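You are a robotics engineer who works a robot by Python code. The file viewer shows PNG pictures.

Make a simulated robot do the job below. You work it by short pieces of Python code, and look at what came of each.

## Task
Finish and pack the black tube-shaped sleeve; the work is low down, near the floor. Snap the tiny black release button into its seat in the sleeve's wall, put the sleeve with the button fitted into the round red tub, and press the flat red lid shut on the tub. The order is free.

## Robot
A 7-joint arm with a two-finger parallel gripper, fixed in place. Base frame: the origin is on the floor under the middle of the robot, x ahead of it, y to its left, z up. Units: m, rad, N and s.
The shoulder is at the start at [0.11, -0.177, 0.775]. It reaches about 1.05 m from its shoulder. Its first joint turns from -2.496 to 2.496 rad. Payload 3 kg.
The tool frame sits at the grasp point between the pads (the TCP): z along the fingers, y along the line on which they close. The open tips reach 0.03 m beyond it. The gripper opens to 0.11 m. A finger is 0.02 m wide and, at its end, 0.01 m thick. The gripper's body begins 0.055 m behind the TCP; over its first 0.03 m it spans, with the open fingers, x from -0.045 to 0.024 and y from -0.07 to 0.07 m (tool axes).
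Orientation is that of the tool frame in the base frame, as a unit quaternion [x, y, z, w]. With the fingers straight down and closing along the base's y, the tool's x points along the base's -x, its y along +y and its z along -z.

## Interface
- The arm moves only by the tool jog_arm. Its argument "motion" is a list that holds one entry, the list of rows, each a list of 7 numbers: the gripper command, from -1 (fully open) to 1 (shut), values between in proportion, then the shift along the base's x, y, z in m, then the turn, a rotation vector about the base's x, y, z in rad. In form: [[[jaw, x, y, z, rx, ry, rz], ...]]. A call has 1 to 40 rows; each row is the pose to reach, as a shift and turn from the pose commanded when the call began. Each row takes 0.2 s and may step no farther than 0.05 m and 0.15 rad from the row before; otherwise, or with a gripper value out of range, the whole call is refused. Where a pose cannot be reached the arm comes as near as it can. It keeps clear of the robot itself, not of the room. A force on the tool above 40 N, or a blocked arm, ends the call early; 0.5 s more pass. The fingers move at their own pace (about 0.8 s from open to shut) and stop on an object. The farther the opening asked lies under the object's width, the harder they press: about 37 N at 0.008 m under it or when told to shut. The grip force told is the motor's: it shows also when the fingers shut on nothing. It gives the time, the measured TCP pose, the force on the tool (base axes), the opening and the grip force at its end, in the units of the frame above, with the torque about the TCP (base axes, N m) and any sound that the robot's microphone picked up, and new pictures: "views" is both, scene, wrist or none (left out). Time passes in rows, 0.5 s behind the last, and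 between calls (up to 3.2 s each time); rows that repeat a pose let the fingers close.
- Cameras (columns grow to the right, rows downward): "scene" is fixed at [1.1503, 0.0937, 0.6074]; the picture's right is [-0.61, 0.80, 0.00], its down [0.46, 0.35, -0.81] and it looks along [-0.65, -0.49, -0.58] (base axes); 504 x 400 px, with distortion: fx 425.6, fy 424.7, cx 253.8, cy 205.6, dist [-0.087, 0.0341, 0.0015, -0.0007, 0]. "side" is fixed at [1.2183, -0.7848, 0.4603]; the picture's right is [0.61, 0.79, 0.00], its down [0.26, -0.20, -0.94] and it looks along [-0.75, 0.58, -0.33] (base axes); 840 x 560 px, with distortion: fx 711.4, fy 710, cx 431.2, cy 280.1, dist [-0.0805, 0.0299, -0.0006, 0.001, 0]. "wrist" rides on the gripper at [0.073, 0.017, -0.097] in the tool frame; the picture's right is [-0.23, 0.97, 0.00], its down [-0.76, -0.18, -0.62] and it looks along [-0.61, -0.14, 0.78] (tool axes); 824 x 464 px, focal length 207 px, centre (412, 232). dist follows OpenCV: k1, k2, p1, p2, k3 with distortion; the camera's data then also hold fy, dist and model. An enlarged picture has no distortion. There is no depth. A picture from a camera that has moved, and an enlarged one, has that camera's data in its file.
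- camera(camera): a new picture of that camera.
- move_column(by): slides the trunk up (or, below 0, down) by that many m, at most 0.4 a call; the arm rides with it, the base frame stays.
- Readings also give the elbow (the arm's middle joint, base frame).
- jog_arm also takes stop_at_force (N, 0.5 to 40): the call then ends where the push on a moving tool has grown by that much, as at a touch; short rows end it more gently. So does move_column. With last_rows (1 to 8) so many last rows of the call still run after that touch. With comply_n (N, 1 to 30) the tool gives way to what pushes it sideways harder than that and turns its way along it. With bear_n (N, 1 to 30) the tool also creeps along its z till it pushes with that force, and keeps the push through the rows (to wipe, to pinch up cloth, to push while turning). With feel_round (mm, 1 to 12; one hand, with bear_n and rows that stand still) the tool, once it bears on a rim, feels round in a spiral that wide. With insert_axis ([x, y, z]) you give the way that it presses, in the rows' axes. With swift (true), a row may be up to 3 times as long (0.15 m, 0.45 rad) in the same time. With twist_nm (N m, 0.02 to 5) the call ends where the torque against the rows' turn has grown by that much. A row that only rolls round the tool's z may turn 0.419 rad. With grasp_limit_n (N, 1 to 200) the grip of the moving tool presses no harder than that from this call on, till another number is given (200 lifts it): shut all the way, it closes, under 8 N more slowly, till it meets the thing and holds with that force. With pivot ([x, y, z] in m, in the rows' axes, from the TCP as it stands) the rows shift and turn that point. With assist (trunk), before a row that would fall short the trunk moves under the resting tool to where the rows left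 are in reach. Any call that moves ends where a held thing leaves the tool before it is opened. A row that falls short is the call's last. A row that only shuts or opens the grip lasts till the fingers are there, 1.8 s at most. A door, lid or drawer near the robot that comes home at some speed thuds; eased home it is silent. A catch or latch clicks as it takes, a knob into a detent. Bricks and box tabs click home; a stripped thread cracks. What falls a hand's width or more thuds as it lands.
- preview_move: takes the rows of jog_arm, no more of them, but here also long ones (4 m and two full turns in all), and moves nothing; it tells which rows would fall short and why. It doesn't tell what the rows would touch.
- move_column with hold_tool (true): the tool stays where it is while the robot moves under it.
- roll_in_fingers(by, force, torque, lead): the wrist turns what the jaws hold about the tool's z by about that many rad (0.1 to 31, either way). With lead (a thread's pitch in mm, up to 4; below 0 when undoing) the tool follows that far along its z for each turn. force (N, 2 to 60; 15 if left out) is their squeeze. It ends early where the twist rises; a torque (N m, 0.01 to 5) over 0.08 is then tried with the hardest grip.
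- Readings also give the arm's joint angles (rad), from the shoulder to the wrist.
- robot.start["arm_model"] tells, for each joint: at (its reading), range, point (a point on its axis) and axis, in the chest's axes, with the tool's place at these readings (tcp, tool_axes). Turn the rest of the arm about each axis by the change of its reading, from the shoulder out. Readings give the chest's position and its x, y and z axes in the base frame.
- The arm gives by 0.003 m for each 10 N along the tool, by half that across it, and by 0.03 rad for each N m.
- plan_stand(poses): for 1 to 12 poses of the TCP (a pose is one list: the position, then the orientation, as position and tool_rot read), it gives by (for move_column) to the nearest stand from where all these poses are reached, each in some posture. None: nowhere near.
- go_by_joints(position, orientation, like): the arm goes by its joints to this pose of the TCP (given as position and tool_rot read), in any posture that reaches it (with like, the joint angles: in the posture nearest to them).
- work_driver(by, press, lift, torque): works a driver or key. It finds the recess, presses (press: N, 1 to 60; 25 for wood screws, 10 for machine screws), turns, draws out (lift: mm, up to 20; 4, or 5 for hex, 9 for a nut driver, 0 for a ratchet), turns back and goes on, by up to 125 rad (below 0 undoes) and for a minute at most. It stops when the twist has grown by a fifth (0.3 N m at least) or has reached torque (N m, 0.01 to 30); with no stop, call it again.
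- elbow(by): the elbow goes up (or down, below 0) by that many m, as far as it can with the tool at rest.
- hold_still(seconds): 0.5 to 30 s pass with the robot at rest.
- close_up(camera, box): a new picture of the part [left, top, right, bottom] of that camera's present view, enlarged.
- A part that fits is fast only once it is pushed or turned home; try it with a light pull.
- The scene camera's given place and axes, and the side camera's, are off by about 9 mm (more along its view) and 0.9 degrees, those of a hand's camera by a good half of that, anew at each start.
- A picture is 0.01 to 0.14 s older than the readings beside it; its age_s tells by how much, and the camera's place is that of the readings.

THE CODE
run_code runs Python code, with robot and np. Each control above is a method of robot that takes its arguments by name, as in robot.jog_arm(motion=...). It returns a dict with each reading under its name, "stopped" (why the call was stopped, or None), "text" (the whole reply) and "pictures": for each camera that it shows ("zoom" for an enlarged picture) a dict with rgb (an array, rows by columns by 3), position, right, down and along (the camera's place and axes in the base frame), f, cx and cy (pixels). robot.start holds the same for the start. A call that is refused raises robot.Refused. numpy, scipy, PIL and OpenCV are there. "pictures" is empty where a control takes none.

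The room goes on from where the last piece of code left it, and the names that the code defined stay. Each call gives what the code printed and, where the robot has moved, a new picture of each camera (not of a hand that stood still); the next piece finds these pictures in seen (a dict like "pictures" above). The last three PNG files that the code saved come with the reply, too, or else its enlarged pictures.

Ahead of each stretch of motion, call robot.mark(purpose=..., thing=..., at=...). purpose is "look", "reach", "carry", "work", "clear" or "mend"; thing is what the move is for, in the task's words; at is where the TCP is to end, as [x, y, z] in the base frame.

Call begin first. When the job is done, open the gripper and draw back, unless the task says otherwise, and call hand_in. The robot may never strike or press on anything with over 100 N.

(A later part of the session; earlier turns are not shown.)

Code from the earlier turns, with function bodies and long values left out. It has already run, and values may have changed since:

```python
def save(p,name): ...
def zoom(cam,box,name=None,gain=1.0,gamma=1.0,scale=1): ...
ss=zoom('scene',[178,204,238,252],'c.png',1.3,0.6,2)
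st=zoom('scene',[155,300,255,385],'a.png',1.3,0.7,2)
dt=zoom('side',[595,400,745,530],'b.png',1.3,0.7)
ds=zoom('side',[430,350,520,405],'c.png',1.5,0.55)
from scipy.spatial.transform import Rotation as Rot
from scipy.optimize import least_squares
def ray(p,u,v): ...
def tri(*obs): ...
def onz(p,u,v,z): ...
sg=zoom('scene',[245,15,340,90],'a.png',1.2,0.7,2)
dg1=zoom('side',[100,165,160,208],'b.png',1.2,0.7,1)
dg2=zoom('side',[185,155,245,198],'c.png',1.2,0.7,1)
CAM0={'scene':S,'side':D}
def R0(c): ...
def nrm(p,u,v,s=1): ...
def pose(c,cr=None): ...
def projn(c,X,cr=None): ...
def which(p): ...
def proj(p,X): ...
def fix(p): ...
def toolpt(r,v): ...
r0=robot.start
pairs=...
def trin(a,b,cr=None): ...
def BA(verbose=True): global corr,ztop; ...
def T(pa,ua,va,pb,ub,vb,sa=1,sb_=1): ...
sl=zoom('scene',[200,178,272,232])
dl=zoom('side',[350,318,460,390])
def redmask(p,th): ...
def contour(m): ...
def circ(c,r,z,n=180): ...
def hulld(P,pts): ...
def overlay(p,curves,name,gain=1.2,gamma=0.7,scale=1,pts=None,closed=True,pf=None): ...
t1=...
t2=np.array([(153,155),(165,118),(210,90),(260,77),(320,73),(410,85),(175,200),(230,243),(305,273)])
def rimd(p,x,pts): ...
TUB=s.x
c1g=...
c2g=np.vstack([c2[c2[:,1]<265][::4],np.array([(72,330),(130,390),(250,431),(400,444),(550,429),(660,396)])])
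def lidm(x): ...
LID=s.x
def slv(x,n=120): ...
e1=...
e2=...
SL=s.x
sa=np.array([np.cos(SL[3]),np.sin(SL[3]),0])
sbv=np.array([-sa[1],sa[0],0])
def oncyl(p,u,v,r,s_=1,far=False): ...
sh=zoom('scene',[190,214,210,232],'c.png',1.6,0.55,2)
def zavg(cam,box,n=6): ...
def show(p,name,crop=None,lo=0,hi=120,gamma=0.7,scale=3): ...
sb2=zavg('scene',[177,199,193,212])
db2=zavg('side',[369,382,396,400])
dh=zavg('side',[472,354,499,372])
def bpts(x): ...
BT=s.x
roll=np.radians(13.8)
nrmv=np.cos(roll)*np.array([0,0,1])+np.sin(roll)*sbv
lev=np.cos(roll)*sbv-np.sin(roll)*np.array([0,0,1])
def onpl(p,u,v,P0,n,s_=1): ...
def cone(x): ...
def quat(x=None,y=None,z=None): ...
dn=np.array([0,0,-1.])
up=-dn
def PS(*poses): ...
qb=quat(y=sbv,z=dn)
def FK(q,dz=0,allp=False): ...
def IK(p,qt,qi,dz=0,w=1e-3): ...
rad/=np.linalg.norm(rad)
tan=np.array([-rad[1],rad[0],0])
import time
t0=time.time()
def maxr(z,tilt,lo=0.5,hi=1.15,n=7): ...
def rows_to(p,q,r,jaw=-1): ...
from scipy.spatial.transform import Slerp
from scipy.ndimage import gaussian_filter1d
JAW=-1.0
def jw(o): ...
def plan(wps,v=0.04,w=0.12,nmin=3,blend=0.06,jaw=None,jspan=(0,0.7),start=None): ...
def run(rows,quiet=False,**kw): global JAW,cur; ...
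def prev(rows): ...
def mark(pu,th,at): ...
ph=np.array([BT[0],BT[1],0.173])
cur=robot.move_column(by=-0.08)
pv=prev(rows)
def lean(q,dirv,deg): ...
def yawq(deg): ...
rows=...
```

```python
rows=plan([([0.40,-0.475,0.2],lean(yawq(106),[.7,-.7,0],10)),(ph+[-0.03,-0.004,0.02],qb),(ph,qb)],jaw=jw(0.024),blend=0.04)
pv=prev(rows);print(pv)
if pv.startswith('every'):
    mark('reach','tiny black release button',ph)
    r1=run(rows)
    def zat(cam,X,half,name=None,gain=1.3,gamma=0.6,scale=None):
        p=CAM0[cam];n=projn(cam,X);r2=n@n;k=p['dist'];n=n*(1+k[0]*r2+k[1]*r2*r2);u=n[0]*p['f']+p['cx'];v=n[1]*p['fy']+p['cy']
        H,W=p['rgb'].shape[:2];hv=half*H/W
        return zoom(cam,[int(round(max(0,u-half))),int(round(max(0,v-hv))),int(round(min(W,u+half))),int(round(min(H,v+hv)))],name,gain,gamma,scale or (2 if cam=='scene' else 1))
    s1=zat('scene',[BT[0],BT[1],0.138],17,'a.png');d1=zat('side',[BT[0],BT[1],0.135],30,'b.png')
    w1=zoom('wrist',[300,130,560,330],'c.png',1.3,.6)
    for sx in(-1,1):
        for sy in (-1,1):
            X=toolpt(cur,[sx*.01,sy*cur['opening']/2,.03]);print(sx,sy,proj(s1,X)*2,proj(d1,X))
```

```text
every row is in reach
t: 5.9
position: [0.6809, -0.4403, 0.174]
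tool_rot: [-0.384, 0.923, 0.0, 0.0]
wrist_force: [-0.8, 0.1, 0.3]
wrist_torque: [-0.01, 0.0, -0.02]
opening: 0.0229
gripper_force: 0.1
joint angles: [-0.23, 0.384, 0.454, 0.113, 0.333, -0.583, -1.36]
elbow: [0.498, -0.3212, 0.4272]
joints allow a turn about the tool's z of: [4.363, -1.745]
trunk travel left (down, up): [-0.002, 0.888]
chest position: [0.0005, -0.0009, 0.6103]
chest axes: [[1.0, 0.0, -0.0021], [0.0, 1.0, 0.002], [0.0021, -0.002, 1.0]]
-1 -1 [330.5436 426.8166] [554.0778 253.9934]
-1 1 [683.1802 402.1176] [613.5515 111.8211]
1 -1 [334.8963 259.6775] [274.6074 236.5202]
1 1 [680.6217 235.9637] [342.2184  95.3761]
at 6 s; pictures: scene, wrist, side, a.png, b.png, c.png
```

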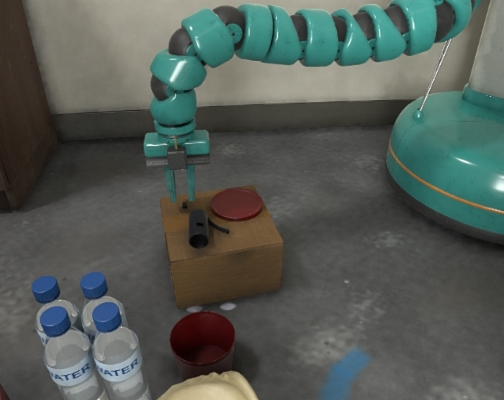

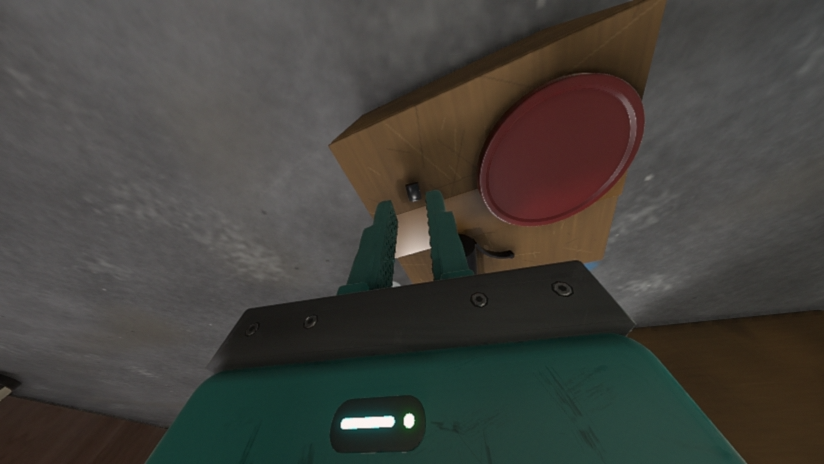

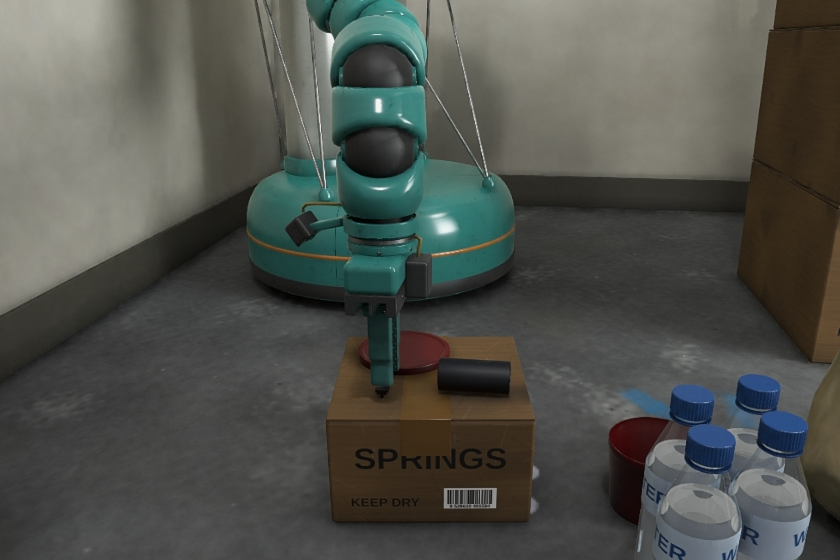

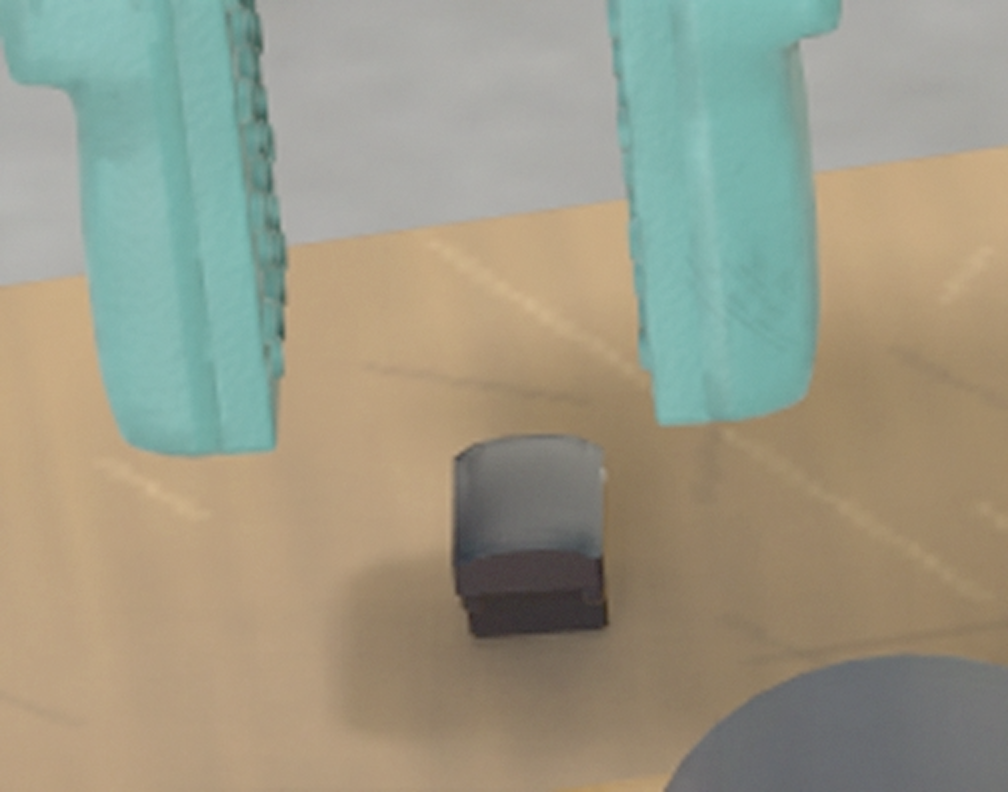

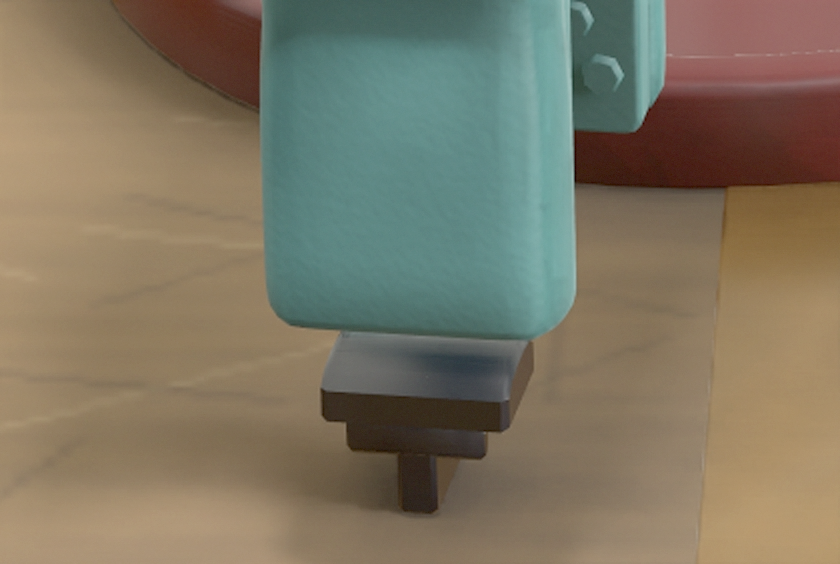

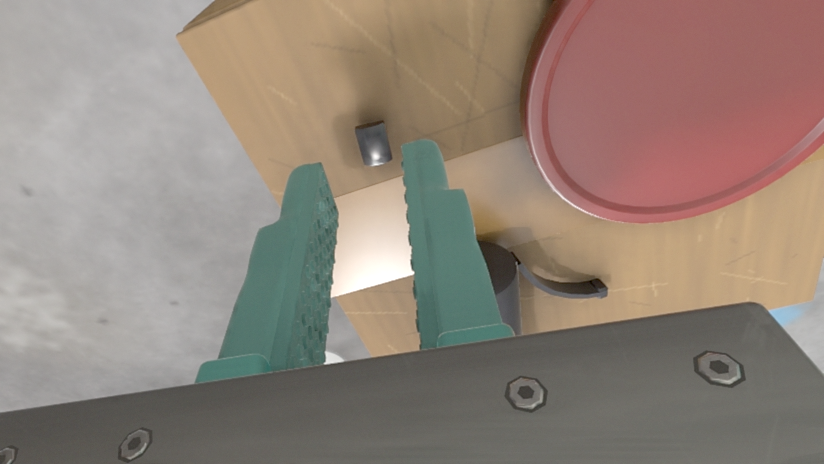

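```python
PO=0.0009
def padc(r,sx,sy): return toolpt(r,[sx*.01,sy*(r['opening']/2+PO),.03])
known=[('scene',nrm(sg,267,633,2),padc(r0,-1,-1)),('scene',nrm(sg,310,616,2),padc(r0,1,-1)),('scene',nrm(sg,644,723,2),padc(r0,-1,1)),
('side',nrm(dg1,512,490),padc(r0,-1,-1)),('side',nrm(dg2,453,480),padc(r0,-1,1)),('side',nrm(dg2,388,455),padc(r0,1,1)),
('scene',nrm(s1,274,450,2),padc(r1,-1,-1),.0003),('scene',nrm(s1,658,425,2),padc(r1,-1,1),.0003),('side',nrm(d1,638,133),padc(r1,-1,1),.0002)]
pairs.append((nrm(sb2,213,224),nrm(db2,508,307),None))
BA()
def refit():
    global BT,SL,LID,TUB,sa,sbv,nrmv,lev,roll,SEAT
    s=least_squares(lambda x:np.concatenate([(proj(p,X)-np.array(uv))/p['f']*1e4 for p,X,uv in bpts(x)]),BT,x_scale=1e-3);BT=s.x;print('button',BT[:3],np.degrees(BT[3]),BT[4:]*1000,np.std(s.fun))
    s=least_squares(lambda x:np.r_[hulld(proj(ss,np.vstack(slv(x))),e1)*2,hulld(proj(ds,np.vstack(slv(x))),e2)],SL,x_scale=0.001);SL=s.x;print('sleeve',SL,np.degrees(SL[3]),np.std(s.fun))
    sa=np.array([np.cos(SL[3]),np.sin(SL[3]),0]);sbv=np.array([-sa[1],sa[0],0])
    h1=np.array([oncyl(sh,u,v,.017,2) for u,v in [(392,377),(609,402),(615,514),(393,490)]]);h2=np.array([oncyl(dh,u,v,.017) for u,v in [(323,272),(492,282)]]);print(h1,h2)
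    roll=np.radians(h1[:,3].mean());nrmv=np.cos(roll)*up+np.sin(roll)*sbv; lev=np.cos(roll)*sbv-np.sin(roll)*up
    SEAT=SL[:3]+sa*h2[:,0].mean()/1000+nrmv*.017;print('seat',SEAT,np.degrees(roll))
    s=least_squares(lambda x:np.r_[hulld(proj(sl,lidm(x)),c1g),hulld(proj(dl,lidm(x)),c2g)],LID,x_scale=0.001);LID=s.x;print('lid',LID,np.std(s.fun))
    s=least_squares(lambda x:np.r_[rimd(st,x,t1),rimd(dt,x,t2)],TUB,x_scale=0.001);TUB=s.x;print('tub',TUB,np.std(s.fun))
refit();print(cur['position'],cur['tool_rot'])
```

```text
{'scene': array([-0.0169, -0.0083, -0.0066, -0.0087,  0.0128,  0.0118]), 'side': array([-0.0031, -0.0035, -0.0001,  0.0099,  0.0097,  0.0087])} 0.11942853433365899 16.120654106696858
scene [-0.4053  0.2046]
scene [ 0.295  -0.3707]
scene [-0.8541  0.0398]
side [0.3458 0.4134]
side [0.1761 0.3954]
side [-0.1305 -0.1231]
scene [0.0817 0.14  ]
scene [-0.0564  0.0081]
side [-0.0511 -0.0728]
None [ 0.2649 -0.5392  0.3534] [0.0025 0.1093]
None [ 0.2647 -0.4675  0.3537] [-0.0005  0.1485]
None [ 0.2646 -0.4467  0.3534] [ 0.     -0.0007]
None [ 0.2703 -0.5055  0.3953] [0.0026 0.0844]
None [ 0.2664 -0.4735  0.3952] [0.0011 0.0624]
top [ 0.6824 -0.5095  0.1192] [ 0.0561 -0.2372]
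top [ 0.5234 -0.3891  0.1188] [ 0.0718 -0.4066]
top [ 0.6427 -0.2302  0.1198] [-0.0327  0.1331]
top [ 0.8004 -0.3498  0.1187] [-0.1157  0.3185]
top [ 0.7259 -0.4535  0.12  ] [ 0.1491 -0.534 ]
top [ 0.7541 -0.4147  0.12  ] [ 0.0105 -0.0339]
top [ 0.5939 -0.293   0.1195] [ 0.017  -0.0778]
floor [ 0.8023 -0.3496  0.0003] [-0.0062  0.0143]
None [ 0.6848 -0.4396  0.1271] [ 0.0086 -0.0352]
button [ 0.6765 -0.4411  0.1199] 45.088382684300505 [13.5317  9.6961  7.0949  9.3189 10.077   9.0502  4.6797  2.9413  9.2243] 1.7985069160151523
sleeve [ 0.7225 -0.3592  0.1366  0.792   0.0169  0.0717] 45.37733075560723 2.542183570810768
[[ 4.0876 -2.6498 16.7922 -8.9673]
 [ 4.1259 10.0457 13.7143 36.2228]
 [15.204  10.0314 13.7248 36.1628]
 [15.1821 -2.8051 16.767  -9.4976]] [[ 4.0362 -2.4825 16.8178 -8.3969]
 [15.3856 -2.5046 16.8145 -8.4723]]
seat [ 0.7265 -0.3495  0.1531] 13.480174146753132
lid [ 0.6081 -0.3663  0.0522  0.1287] 0.9003597928458718
tub [ 0.8568 -0.2273  0.0493  0.0762] 0.8258054826146041
[0.6809, -0.4403, 0.174] [-0.384, 0.923, 0.0, 0.0]
at 6 s; pictures: none, as the robot has not moved
```

```python
qb=yawq(135.2)
pg=np.array([BT[0],BT[1],BT[2]+0.0068+0.03])
mark('reach','tiny black release button',pg)
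rows=plan([(pg+[0,0,0.008],qb),(pg,qb)],v=0.007,jaw=jw(0.016))
r2=run(rows)
s2=zat('scene',[BT[0],BT[1],0.13],17,'a.png');d2=zat('side',[BT[0],BT[1],0.13],28,'b.png')
w2=zoom('wrist',[372,168,452,223],'c.png',1.3,.6)
print(pg)
for sx in(-1,1):
    for sy in (-1,1):
        X=padc(cur,sx,sy);print(sx,sy,proj(s2,X)*2,proj(d2,X))
```

```text
t: 7.2
position: [0.6751, -0.4425, 0.1566]
tool_rot: [-0.383, 0.924, 0.001, 0.0]
wrist_force: [-0.2, 0.2, 0.2]
wrist_torque: [-0.01, 0.02, -0.01]
opening: 0.0159
gripper_force: 0.1
joint angles: [-0.227, 0.375, 0.452, 0.108, 0.347, -0.571, -1.363]
elbow: [0.4956, -0.3233, 0.4165]
joints allow a turn about the tool's z of: [4.363, -1.745]
trunk travel left (down, up): [-0.002, 0.888]
chest position: [0.0005, -0.0009, 0.6103]
chest axes: [[1.0, 0.0, -0.002], [0.0, 1.0, 0.002], [0.002, -0.002, 1.0]]
[ 0.6765 -0.4411  0.1567]
-1 -1 [368.0387 525.8856] [506.441  394.9197]
-1 1 [636.02   506.8209] [556.73   271.9969]
1 -1 [373.1754 357.9474] [211.1063 375.1026]
1 1 [635.9603 339.6079] [268.0036 253.075 ]
at 7 s; pictures: scene, wrist, side, a.png, b.png, c.png
```

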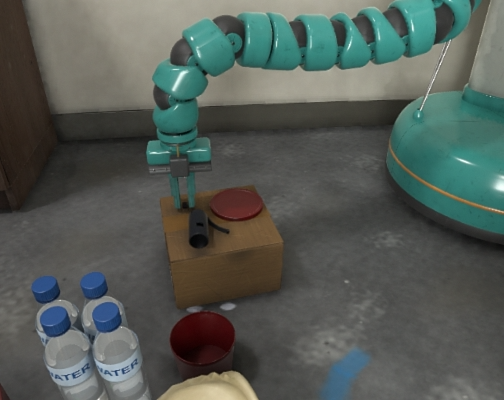

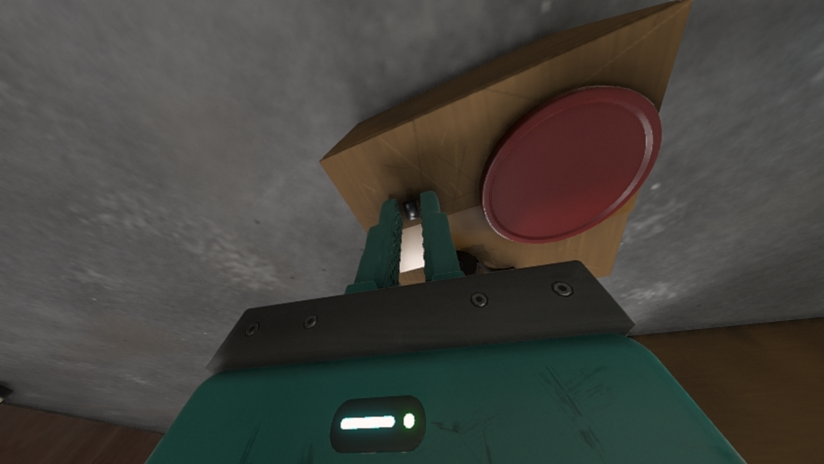

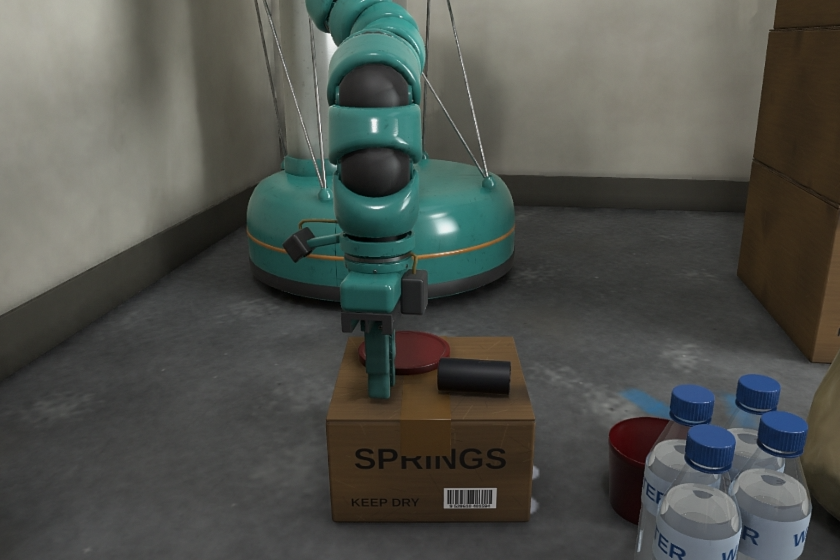

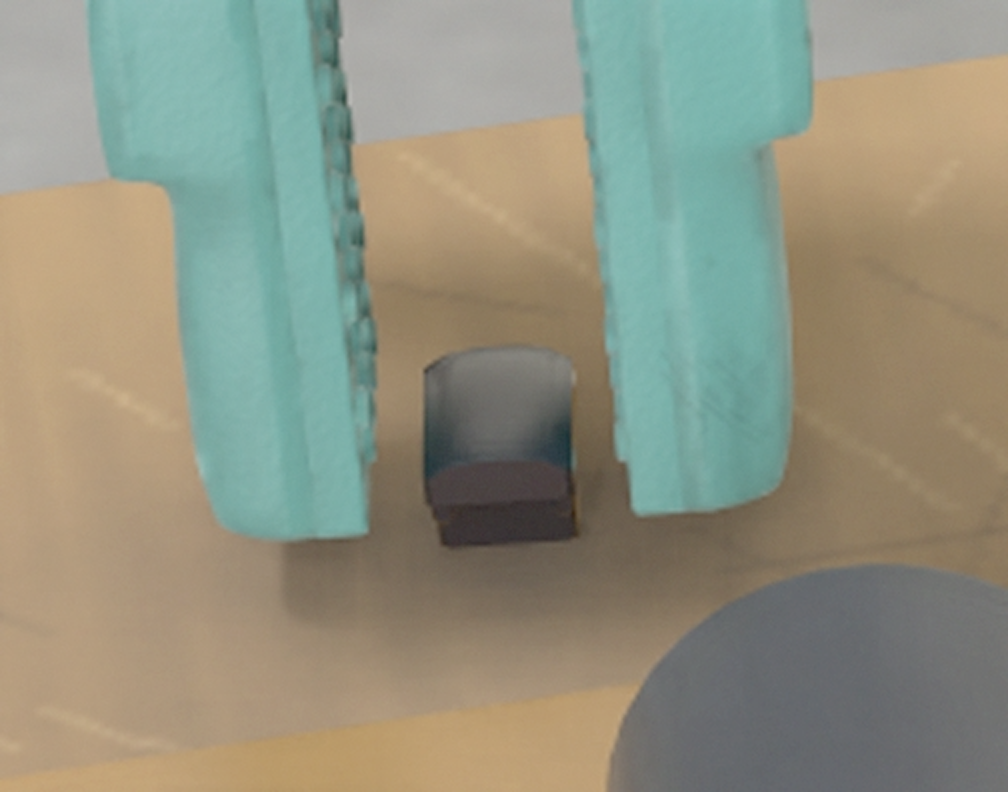

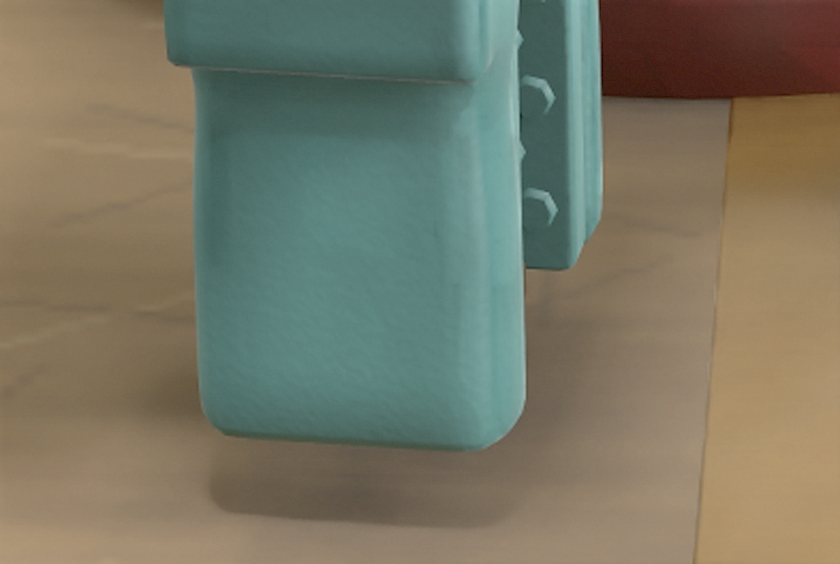

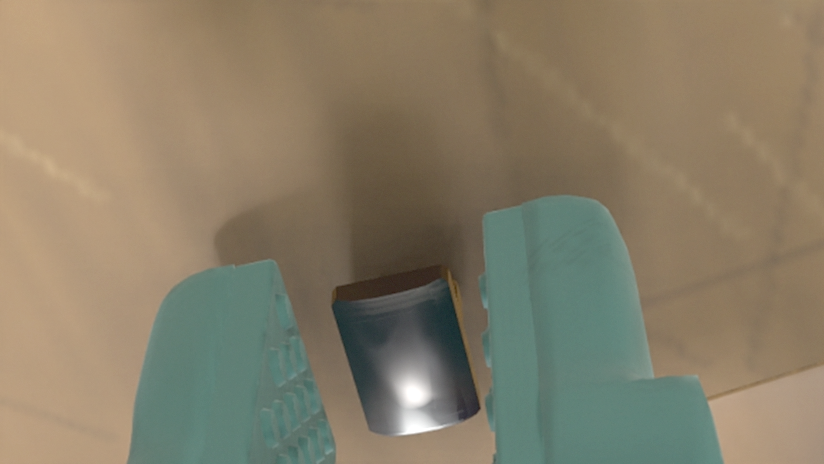

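```python
mark('reach','tiny black release button',pg)
r3=run([[1.0,0,0,0,0,0,0]],grasp_limit_n=16)
s3=zat('scene',[BT[0],BT[1],0.13],17,'a.png');d3=zat('side',[BT[0],BT[1],0.13],28,'b.png')
w3=zoom('wrist',[372,178,452,233],'c.png',1.3,.6)
```

```text
t: 8.2
position: [0.6759, -0.4423, 0.1569]
tool_rot: [-0.384, 0.924, -0.001, 0.001]
wrist_force: [1.0, 0.1, 0.1]
mean force: [0.05, 0.01, 0.17]
wrist_torque: [-0.02, 0.0, -0.02]
opening: 0.009
gripper_force: 22.3
joint angles: [-0.236, 0.374, 0.456, 0.11, 0.354, -0.569, -1.361]
elbow: [0.4942, -0.3245, 0.4179]
joints allow a turn about the tool's z of: [4.363, -1.745]
trunk travel left (down, up): [-0.002, 0.888]
chest position: [0.0004, -0.0009, 0.6103]
chest axes: [[1.0, 0.0, -0.002], [0.0, 1.0, 0.002], [0.002, -0.002, 1.0]]
at 8 s; pictures: scene, wrist, side, a.png, b.png, c.png
```

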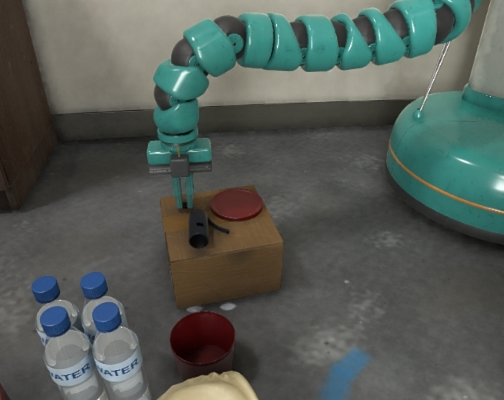

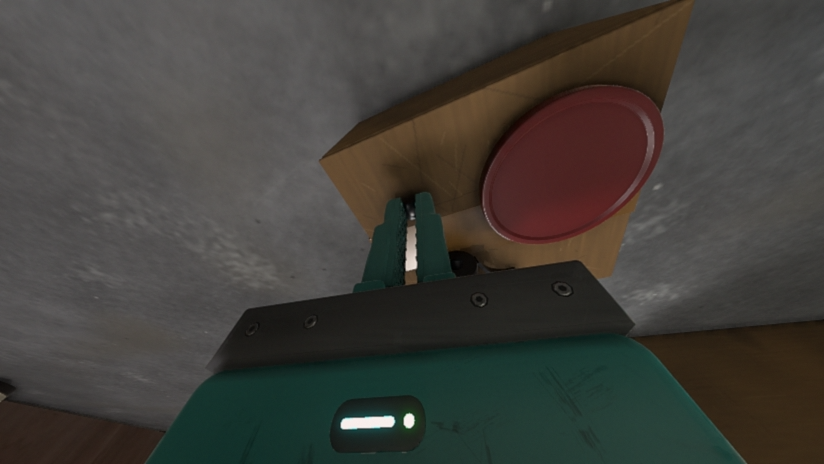

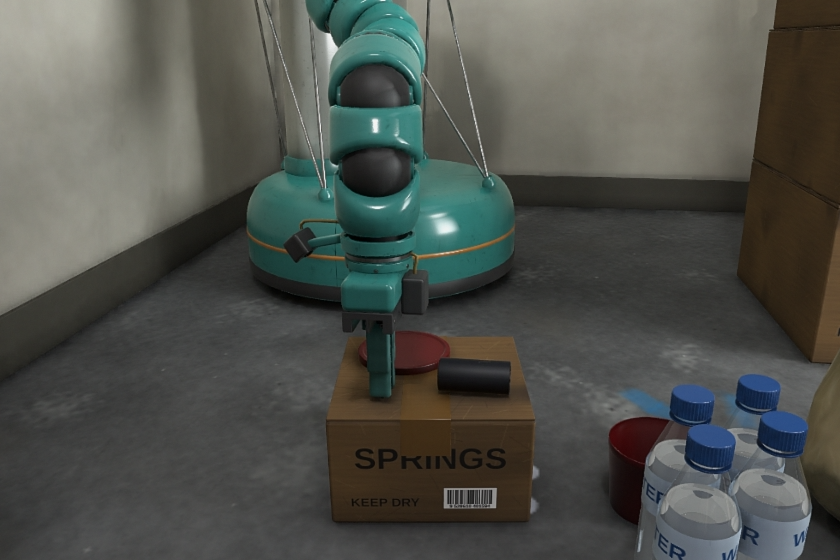

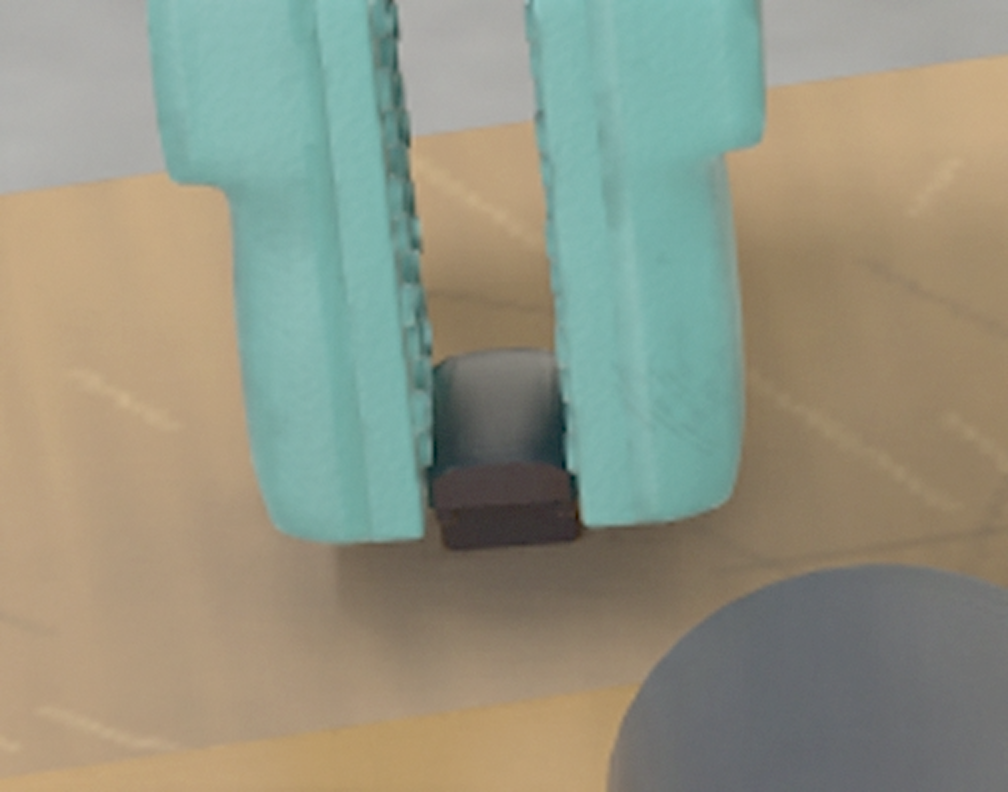

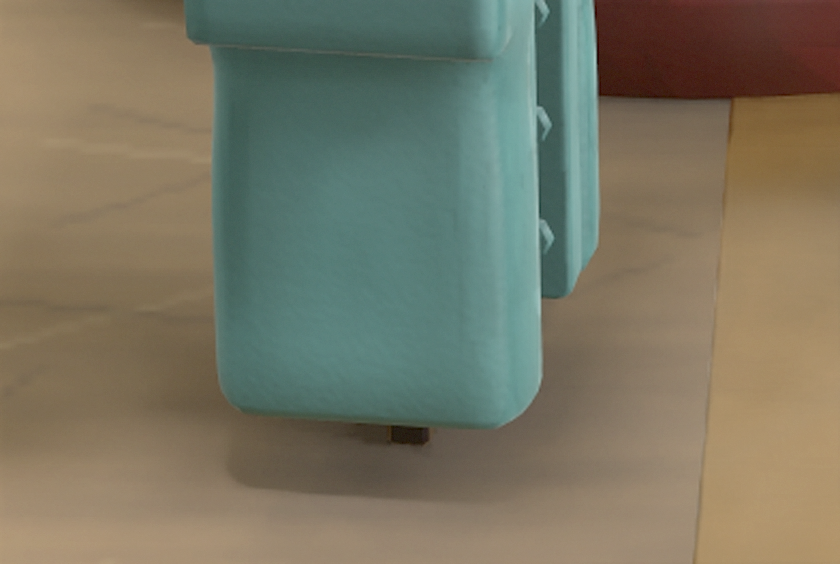

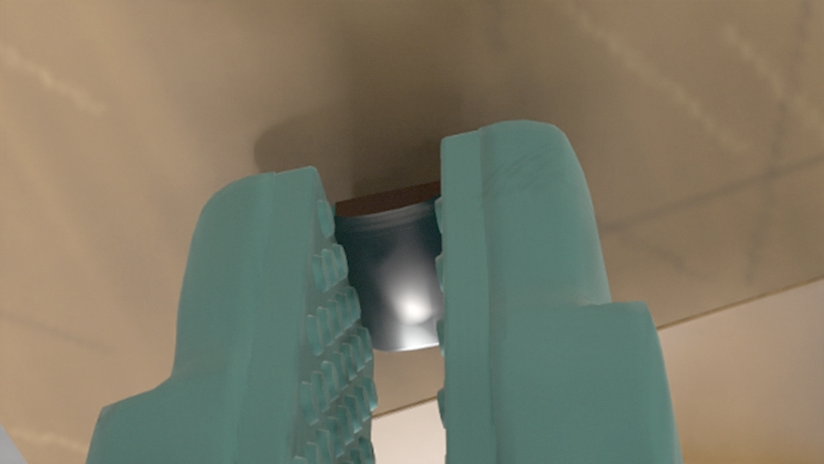

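```python
a0=np.array([np.cos(BT[3]),np.sin(BT[3]),0]);F0=np.c_[a0,np.cross(up,a0),up];F1=np.c_[sa,lev,nrmv];Rd=Rot.from_matrix(F1@F0.T)
off=np.array(cur['position'])-BT[:3]
qs=(Rd*Rot.from_quat(cur['tool_rot'])).as_quat();ps=SEAT+nrmv*0.003+Rd.apply(off)
rows=plan([(np.array(cur['position'])+[0.004,0.008,0.04],cur['tool_rot']),(ps+nrmv*0.016,qs),(ps,qs)],v=0.02,blend=0.07)
pv=prev(rows);print(len(rows),pv,ps,np.array(rows)[:,1:4])
if pv.startswith('every'):
    mark('carry','tiny black release button',ps)
    r4=run(rows)
    s4=zat('scene',SEAT+[0,0,.005],17,'a.png',1.8,.55);d4=zat('side',SEAT+[0,0,.005],28,'b.png',1.6,.55)
    w4=zoom('wrist',[372,168,452,223],'c.png',1.8,.55)
```

```text
11 every row is in reach [ 0.7192 -0.3442  0.1921] [[0.0003 0.0007 0.0033]
 [0.0013 0.0027 0.0132]
 [0.0032 0.0066 0.0288]
 [0.0075 0.017  0.0398]
 [0.0142 0.0339 0.043 ]
 [0.0213 0.0517 0.0451]
 [0.0283 0.0696 0.0471]
 [0.0353 0.0869 0.0487]
 [0.0404 0.0968 0.0448]
 [0.0426 0.0981 0.0379]
 [0.0433 0.0981 0.0352]]
t: 10.7
position: [0.7188, -0.343, 0.1927]
tool_rot: [-0.386, 0.915, -0.108, 0.043]
wrist_force: [0.3, -0.5, 0.2]
wrist_torque: [0.0, 0.01, 0.03]
opening: 0.0089
gripper_force: 22.7
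joint angles: [-0.456, 0.265, 0.536, 0.243, 0.583, -0.597, -0.962]
elbow: [0.468, -0.2663, 0.3925]
joints allow a turn about the tool's z of: [4.014, -1.92]
trunk travel left (down, up): [-0.002, 0.888]
chest position: [0.0004, -0.0007, 0.6102]
chest axes: [[1.0, 0.0002, -0.002], [-0.0002, 1.0, 0.0017], [0.002, -0.0017, 1.0]]
at 11 s; pictures: scene, wrist, side, a.png, b.png, c.png
```

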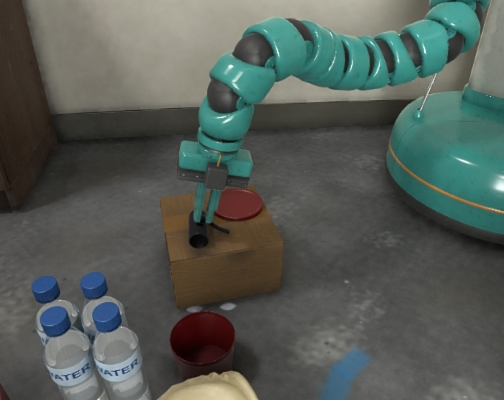

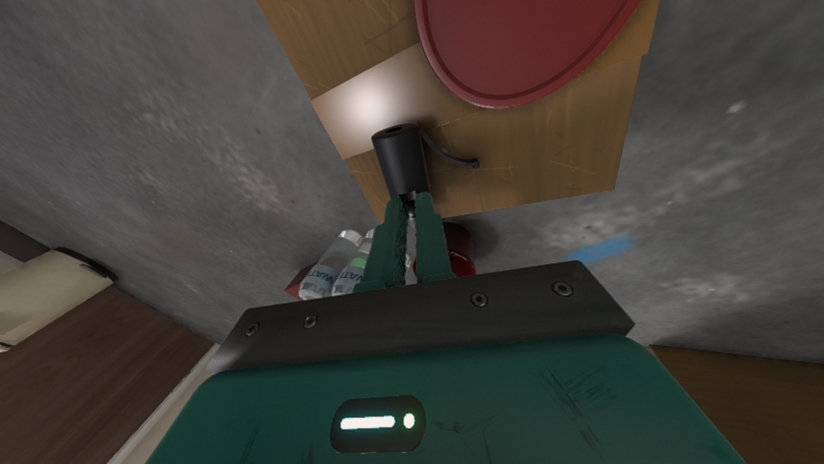

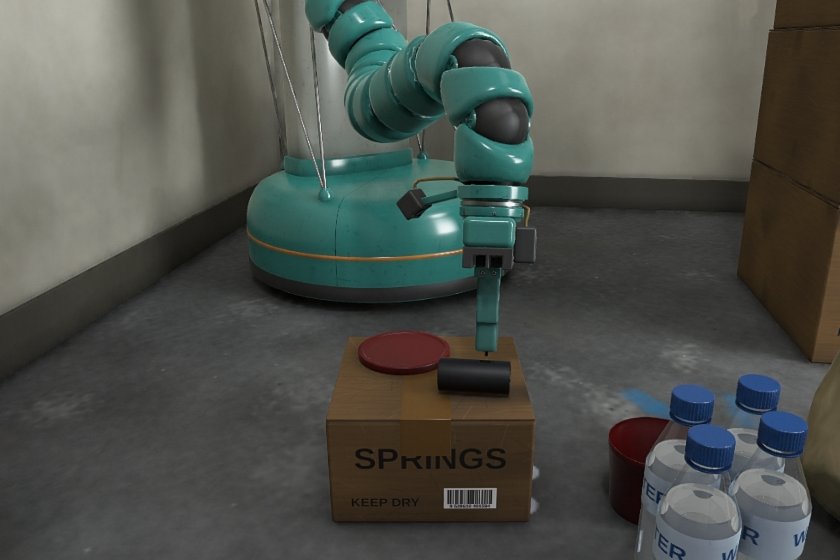

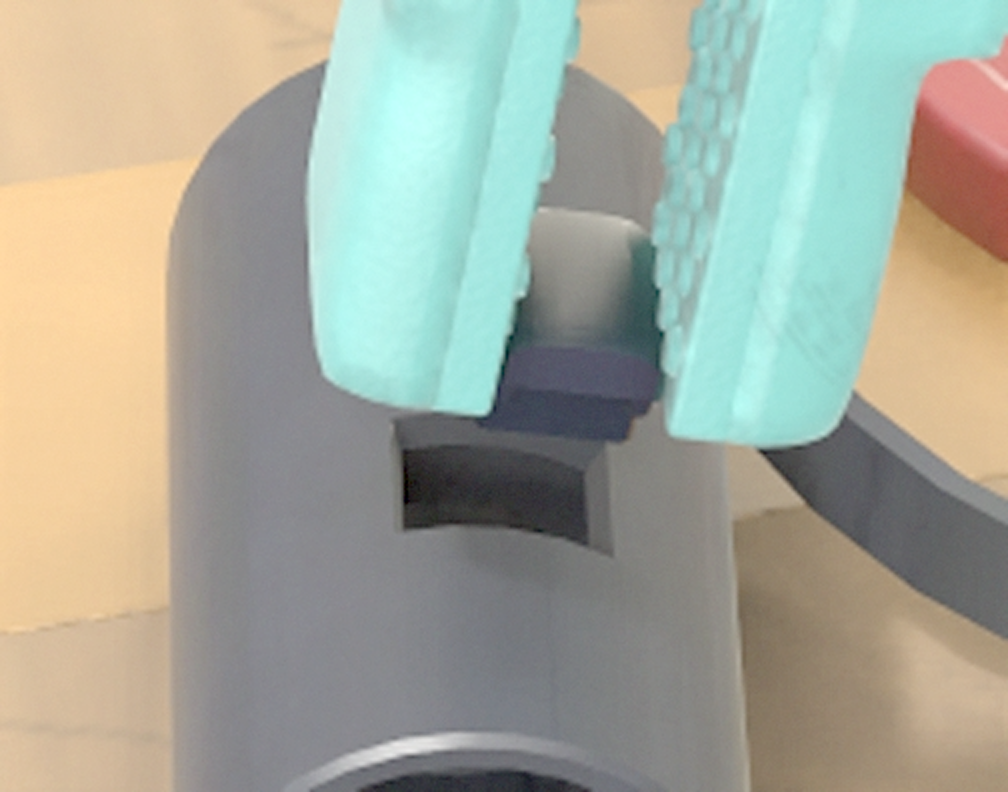

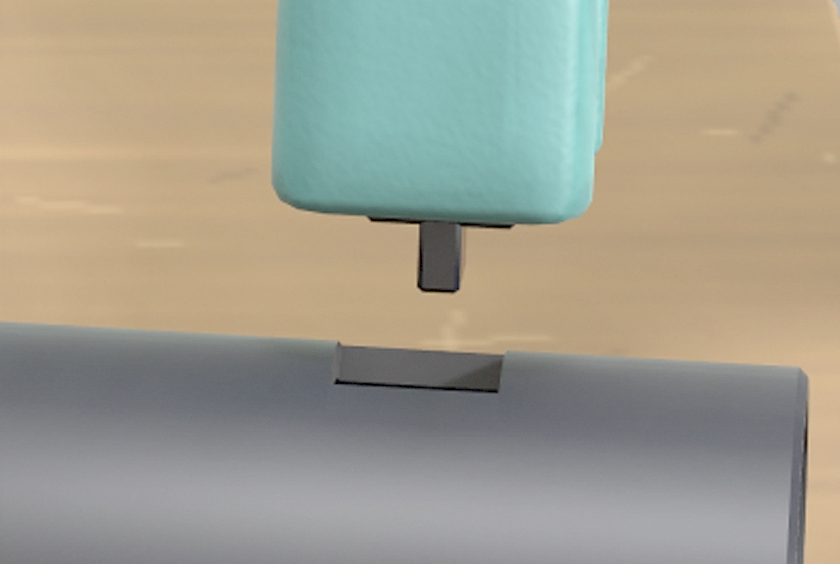

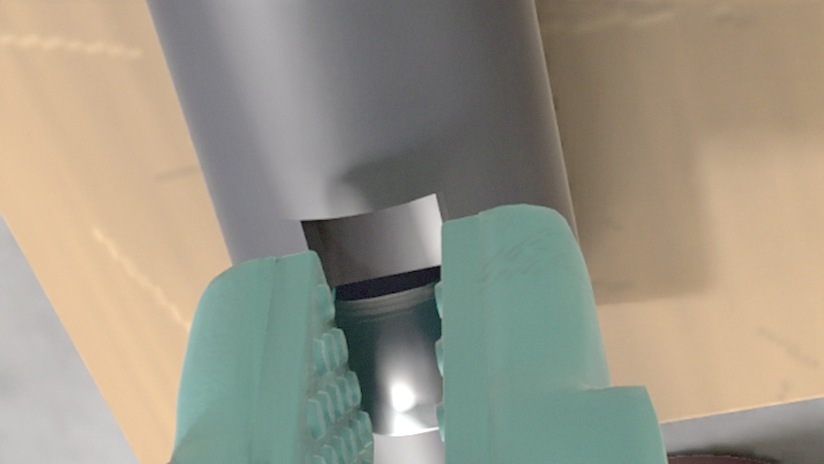

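```python
L_,W_,zc0,zc1,Lb,Wb,zb,Ls,Ws=BT[4:]
def bp(x,i,j,k): return SEAT+F1@(np.array(x)+[i/2,j/2,k])
def fitb(obs):
    s=least_squares(lambda x:np.concatenate([(proj(p,bp(x,*m))-np.array(uv)/(2 if which(p)=='scene' else 1))/p['f']*1e4 for p,m,uv in obs]),np.zeros(3),x_scale=1e-3)
    print('offset a,lev,n mm',s.x*1000,s.fun.round(1));return s.x
o4=fitb([(d4,(-Ls,-Ws,0),(417,291)),(d4,(Ls,-Ws,0),(459,293)),(d4,(-Lb,-Wb,zb),(366,220)),(d4,(Lb,-Wb,zb),(515,229)),
(s4,(Ls,-Ws,0),(480,429)),(s4,(Ls,Ws,0),(627,441)),(s4,(L_,W_,zc0),(656,402)),(s4,(L_,-W_,zc0),(499,387))])
def boxc(x,L,W,z): return np.array([bp(x,i*L,j*W,z) for i,j in [(-1,-1),(1,-1),(1,1),(-1,1)]])
def holec(r=.017):
    t=np.radians(np.linspace(-22.6,22.6,12));return np.array([SEAT+F1@[s_*.0056,r*np.sin(a),r*np.cos(a)-.017] for s_,tt in((-1,t),(1,t[::-1])) for a in tt])
overlay(s4,[holec(),boxc(o4,Ls,Ws,0),boxc(o4,L_,W_,zc0),boxc([0,0,-zb-.001],Lb,Wb,zb)],'a.png',1.8,.55,2)
overlay(d4,[holec(),boxc(o4,Ls,Ws,0),boxc(o4,Lb,Wb,zb),boxc([0,0,-zb-.001],Lb,Wb,zb)],'b.png',1.8,.55,1)
w4b=zoom('wrist',[385,112,495,182],'c.png',1.8,.55)
```

```text
offset a,lev,n mm [1.0739 2.0579 4.7325] [-1.8 -1.1 -0.3 -0.7 -1.  -1.6 -0.5 -2.2 -3.   0.2  3.1  4.4  2.1  2.4 -3.7 -0.3]
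at 11 s; pictures: a.png, b.png, c.png
```

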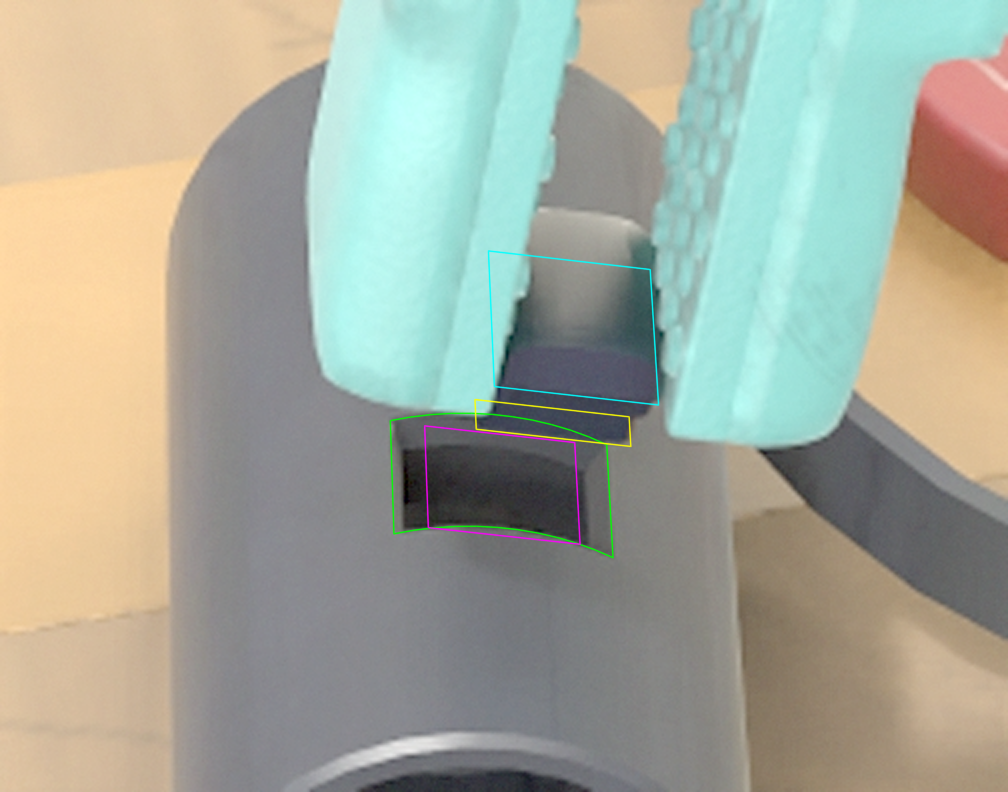

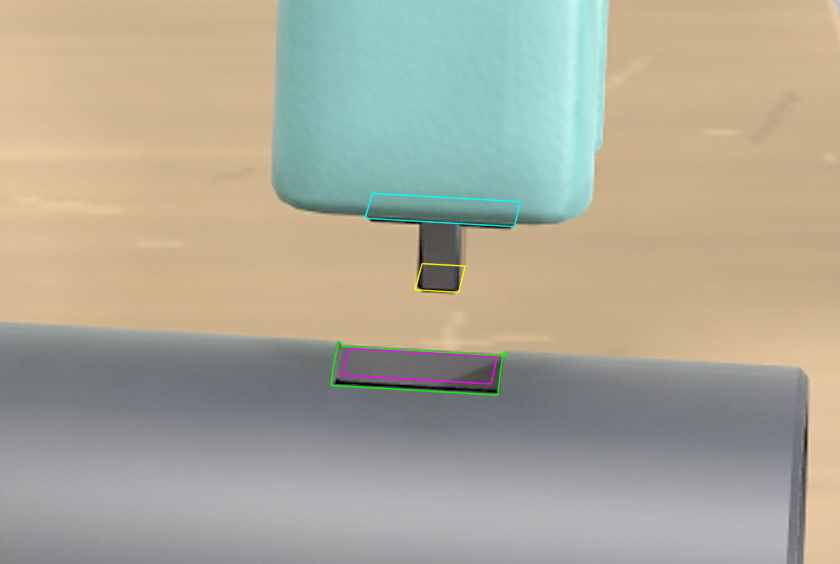

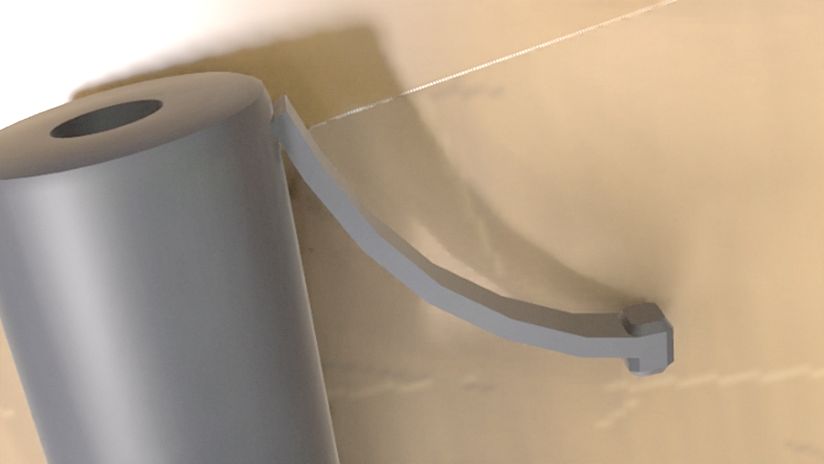

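```python
def rel(ds_,jaw=None): return [[JAW if jaw is None else jaw,*[float(x) for x in d],0.,0.,0.] for d in ds_]
lat=-sa*0.0011-lev*0.00215
ds_=[lat*0.5-nrmv*0.0007,lat-nrmv*0.002,lat-nrmv*0.0035,lat-nrmv*0.005,lat-nrmv*0.0065,lat-nrmv*0.0075]
mark('carry','tiny black release button',np.array(cur['position'])+ds_[-1])
r5=run(rel(ds_),stop_at_force=4)
s5=zat('scene',SEAT+[0,0,.005],17,'a.png',1.8,.55);d5=zat('side',SEAT+[0,0,.005],28,'b.png',1.6,.55)
w5=zoom('wrist',[372,168,452,223],'c.png',1.8,.55)
```

```text
t: 12.1
position: [0.7204, -0.3478, 0.1856]
tool_rot: [-0.386, 0.915, -0.108, 0.044]
wrist_force: [-0.5, 0.5, 0.4]
wrist_torque: [-0.01, 0.0, -0.03]
opening: 0.0089
gripper_force: 22.2
joint angles: [-0.452, 0.269, 0.527, 0.232, 0.562, -0.586, -0.984]
elbow: [0.4693, -0.2695, 0.3892]
joints allow a turn about the tool's z of: [4.014, -1.92]
trunk travel left (down, up): [-0.002, 0.888]
chest position: [0.0004, -0.0008, 0.6102]
chest axes: [[1.0, 0.0, -0.002], [0.0, 1.0, 0.0017], [0.002, -0.0017, 1.0]]
at 12 s; pictures: scene, wrist, side, a.png, b.png, c.png
```

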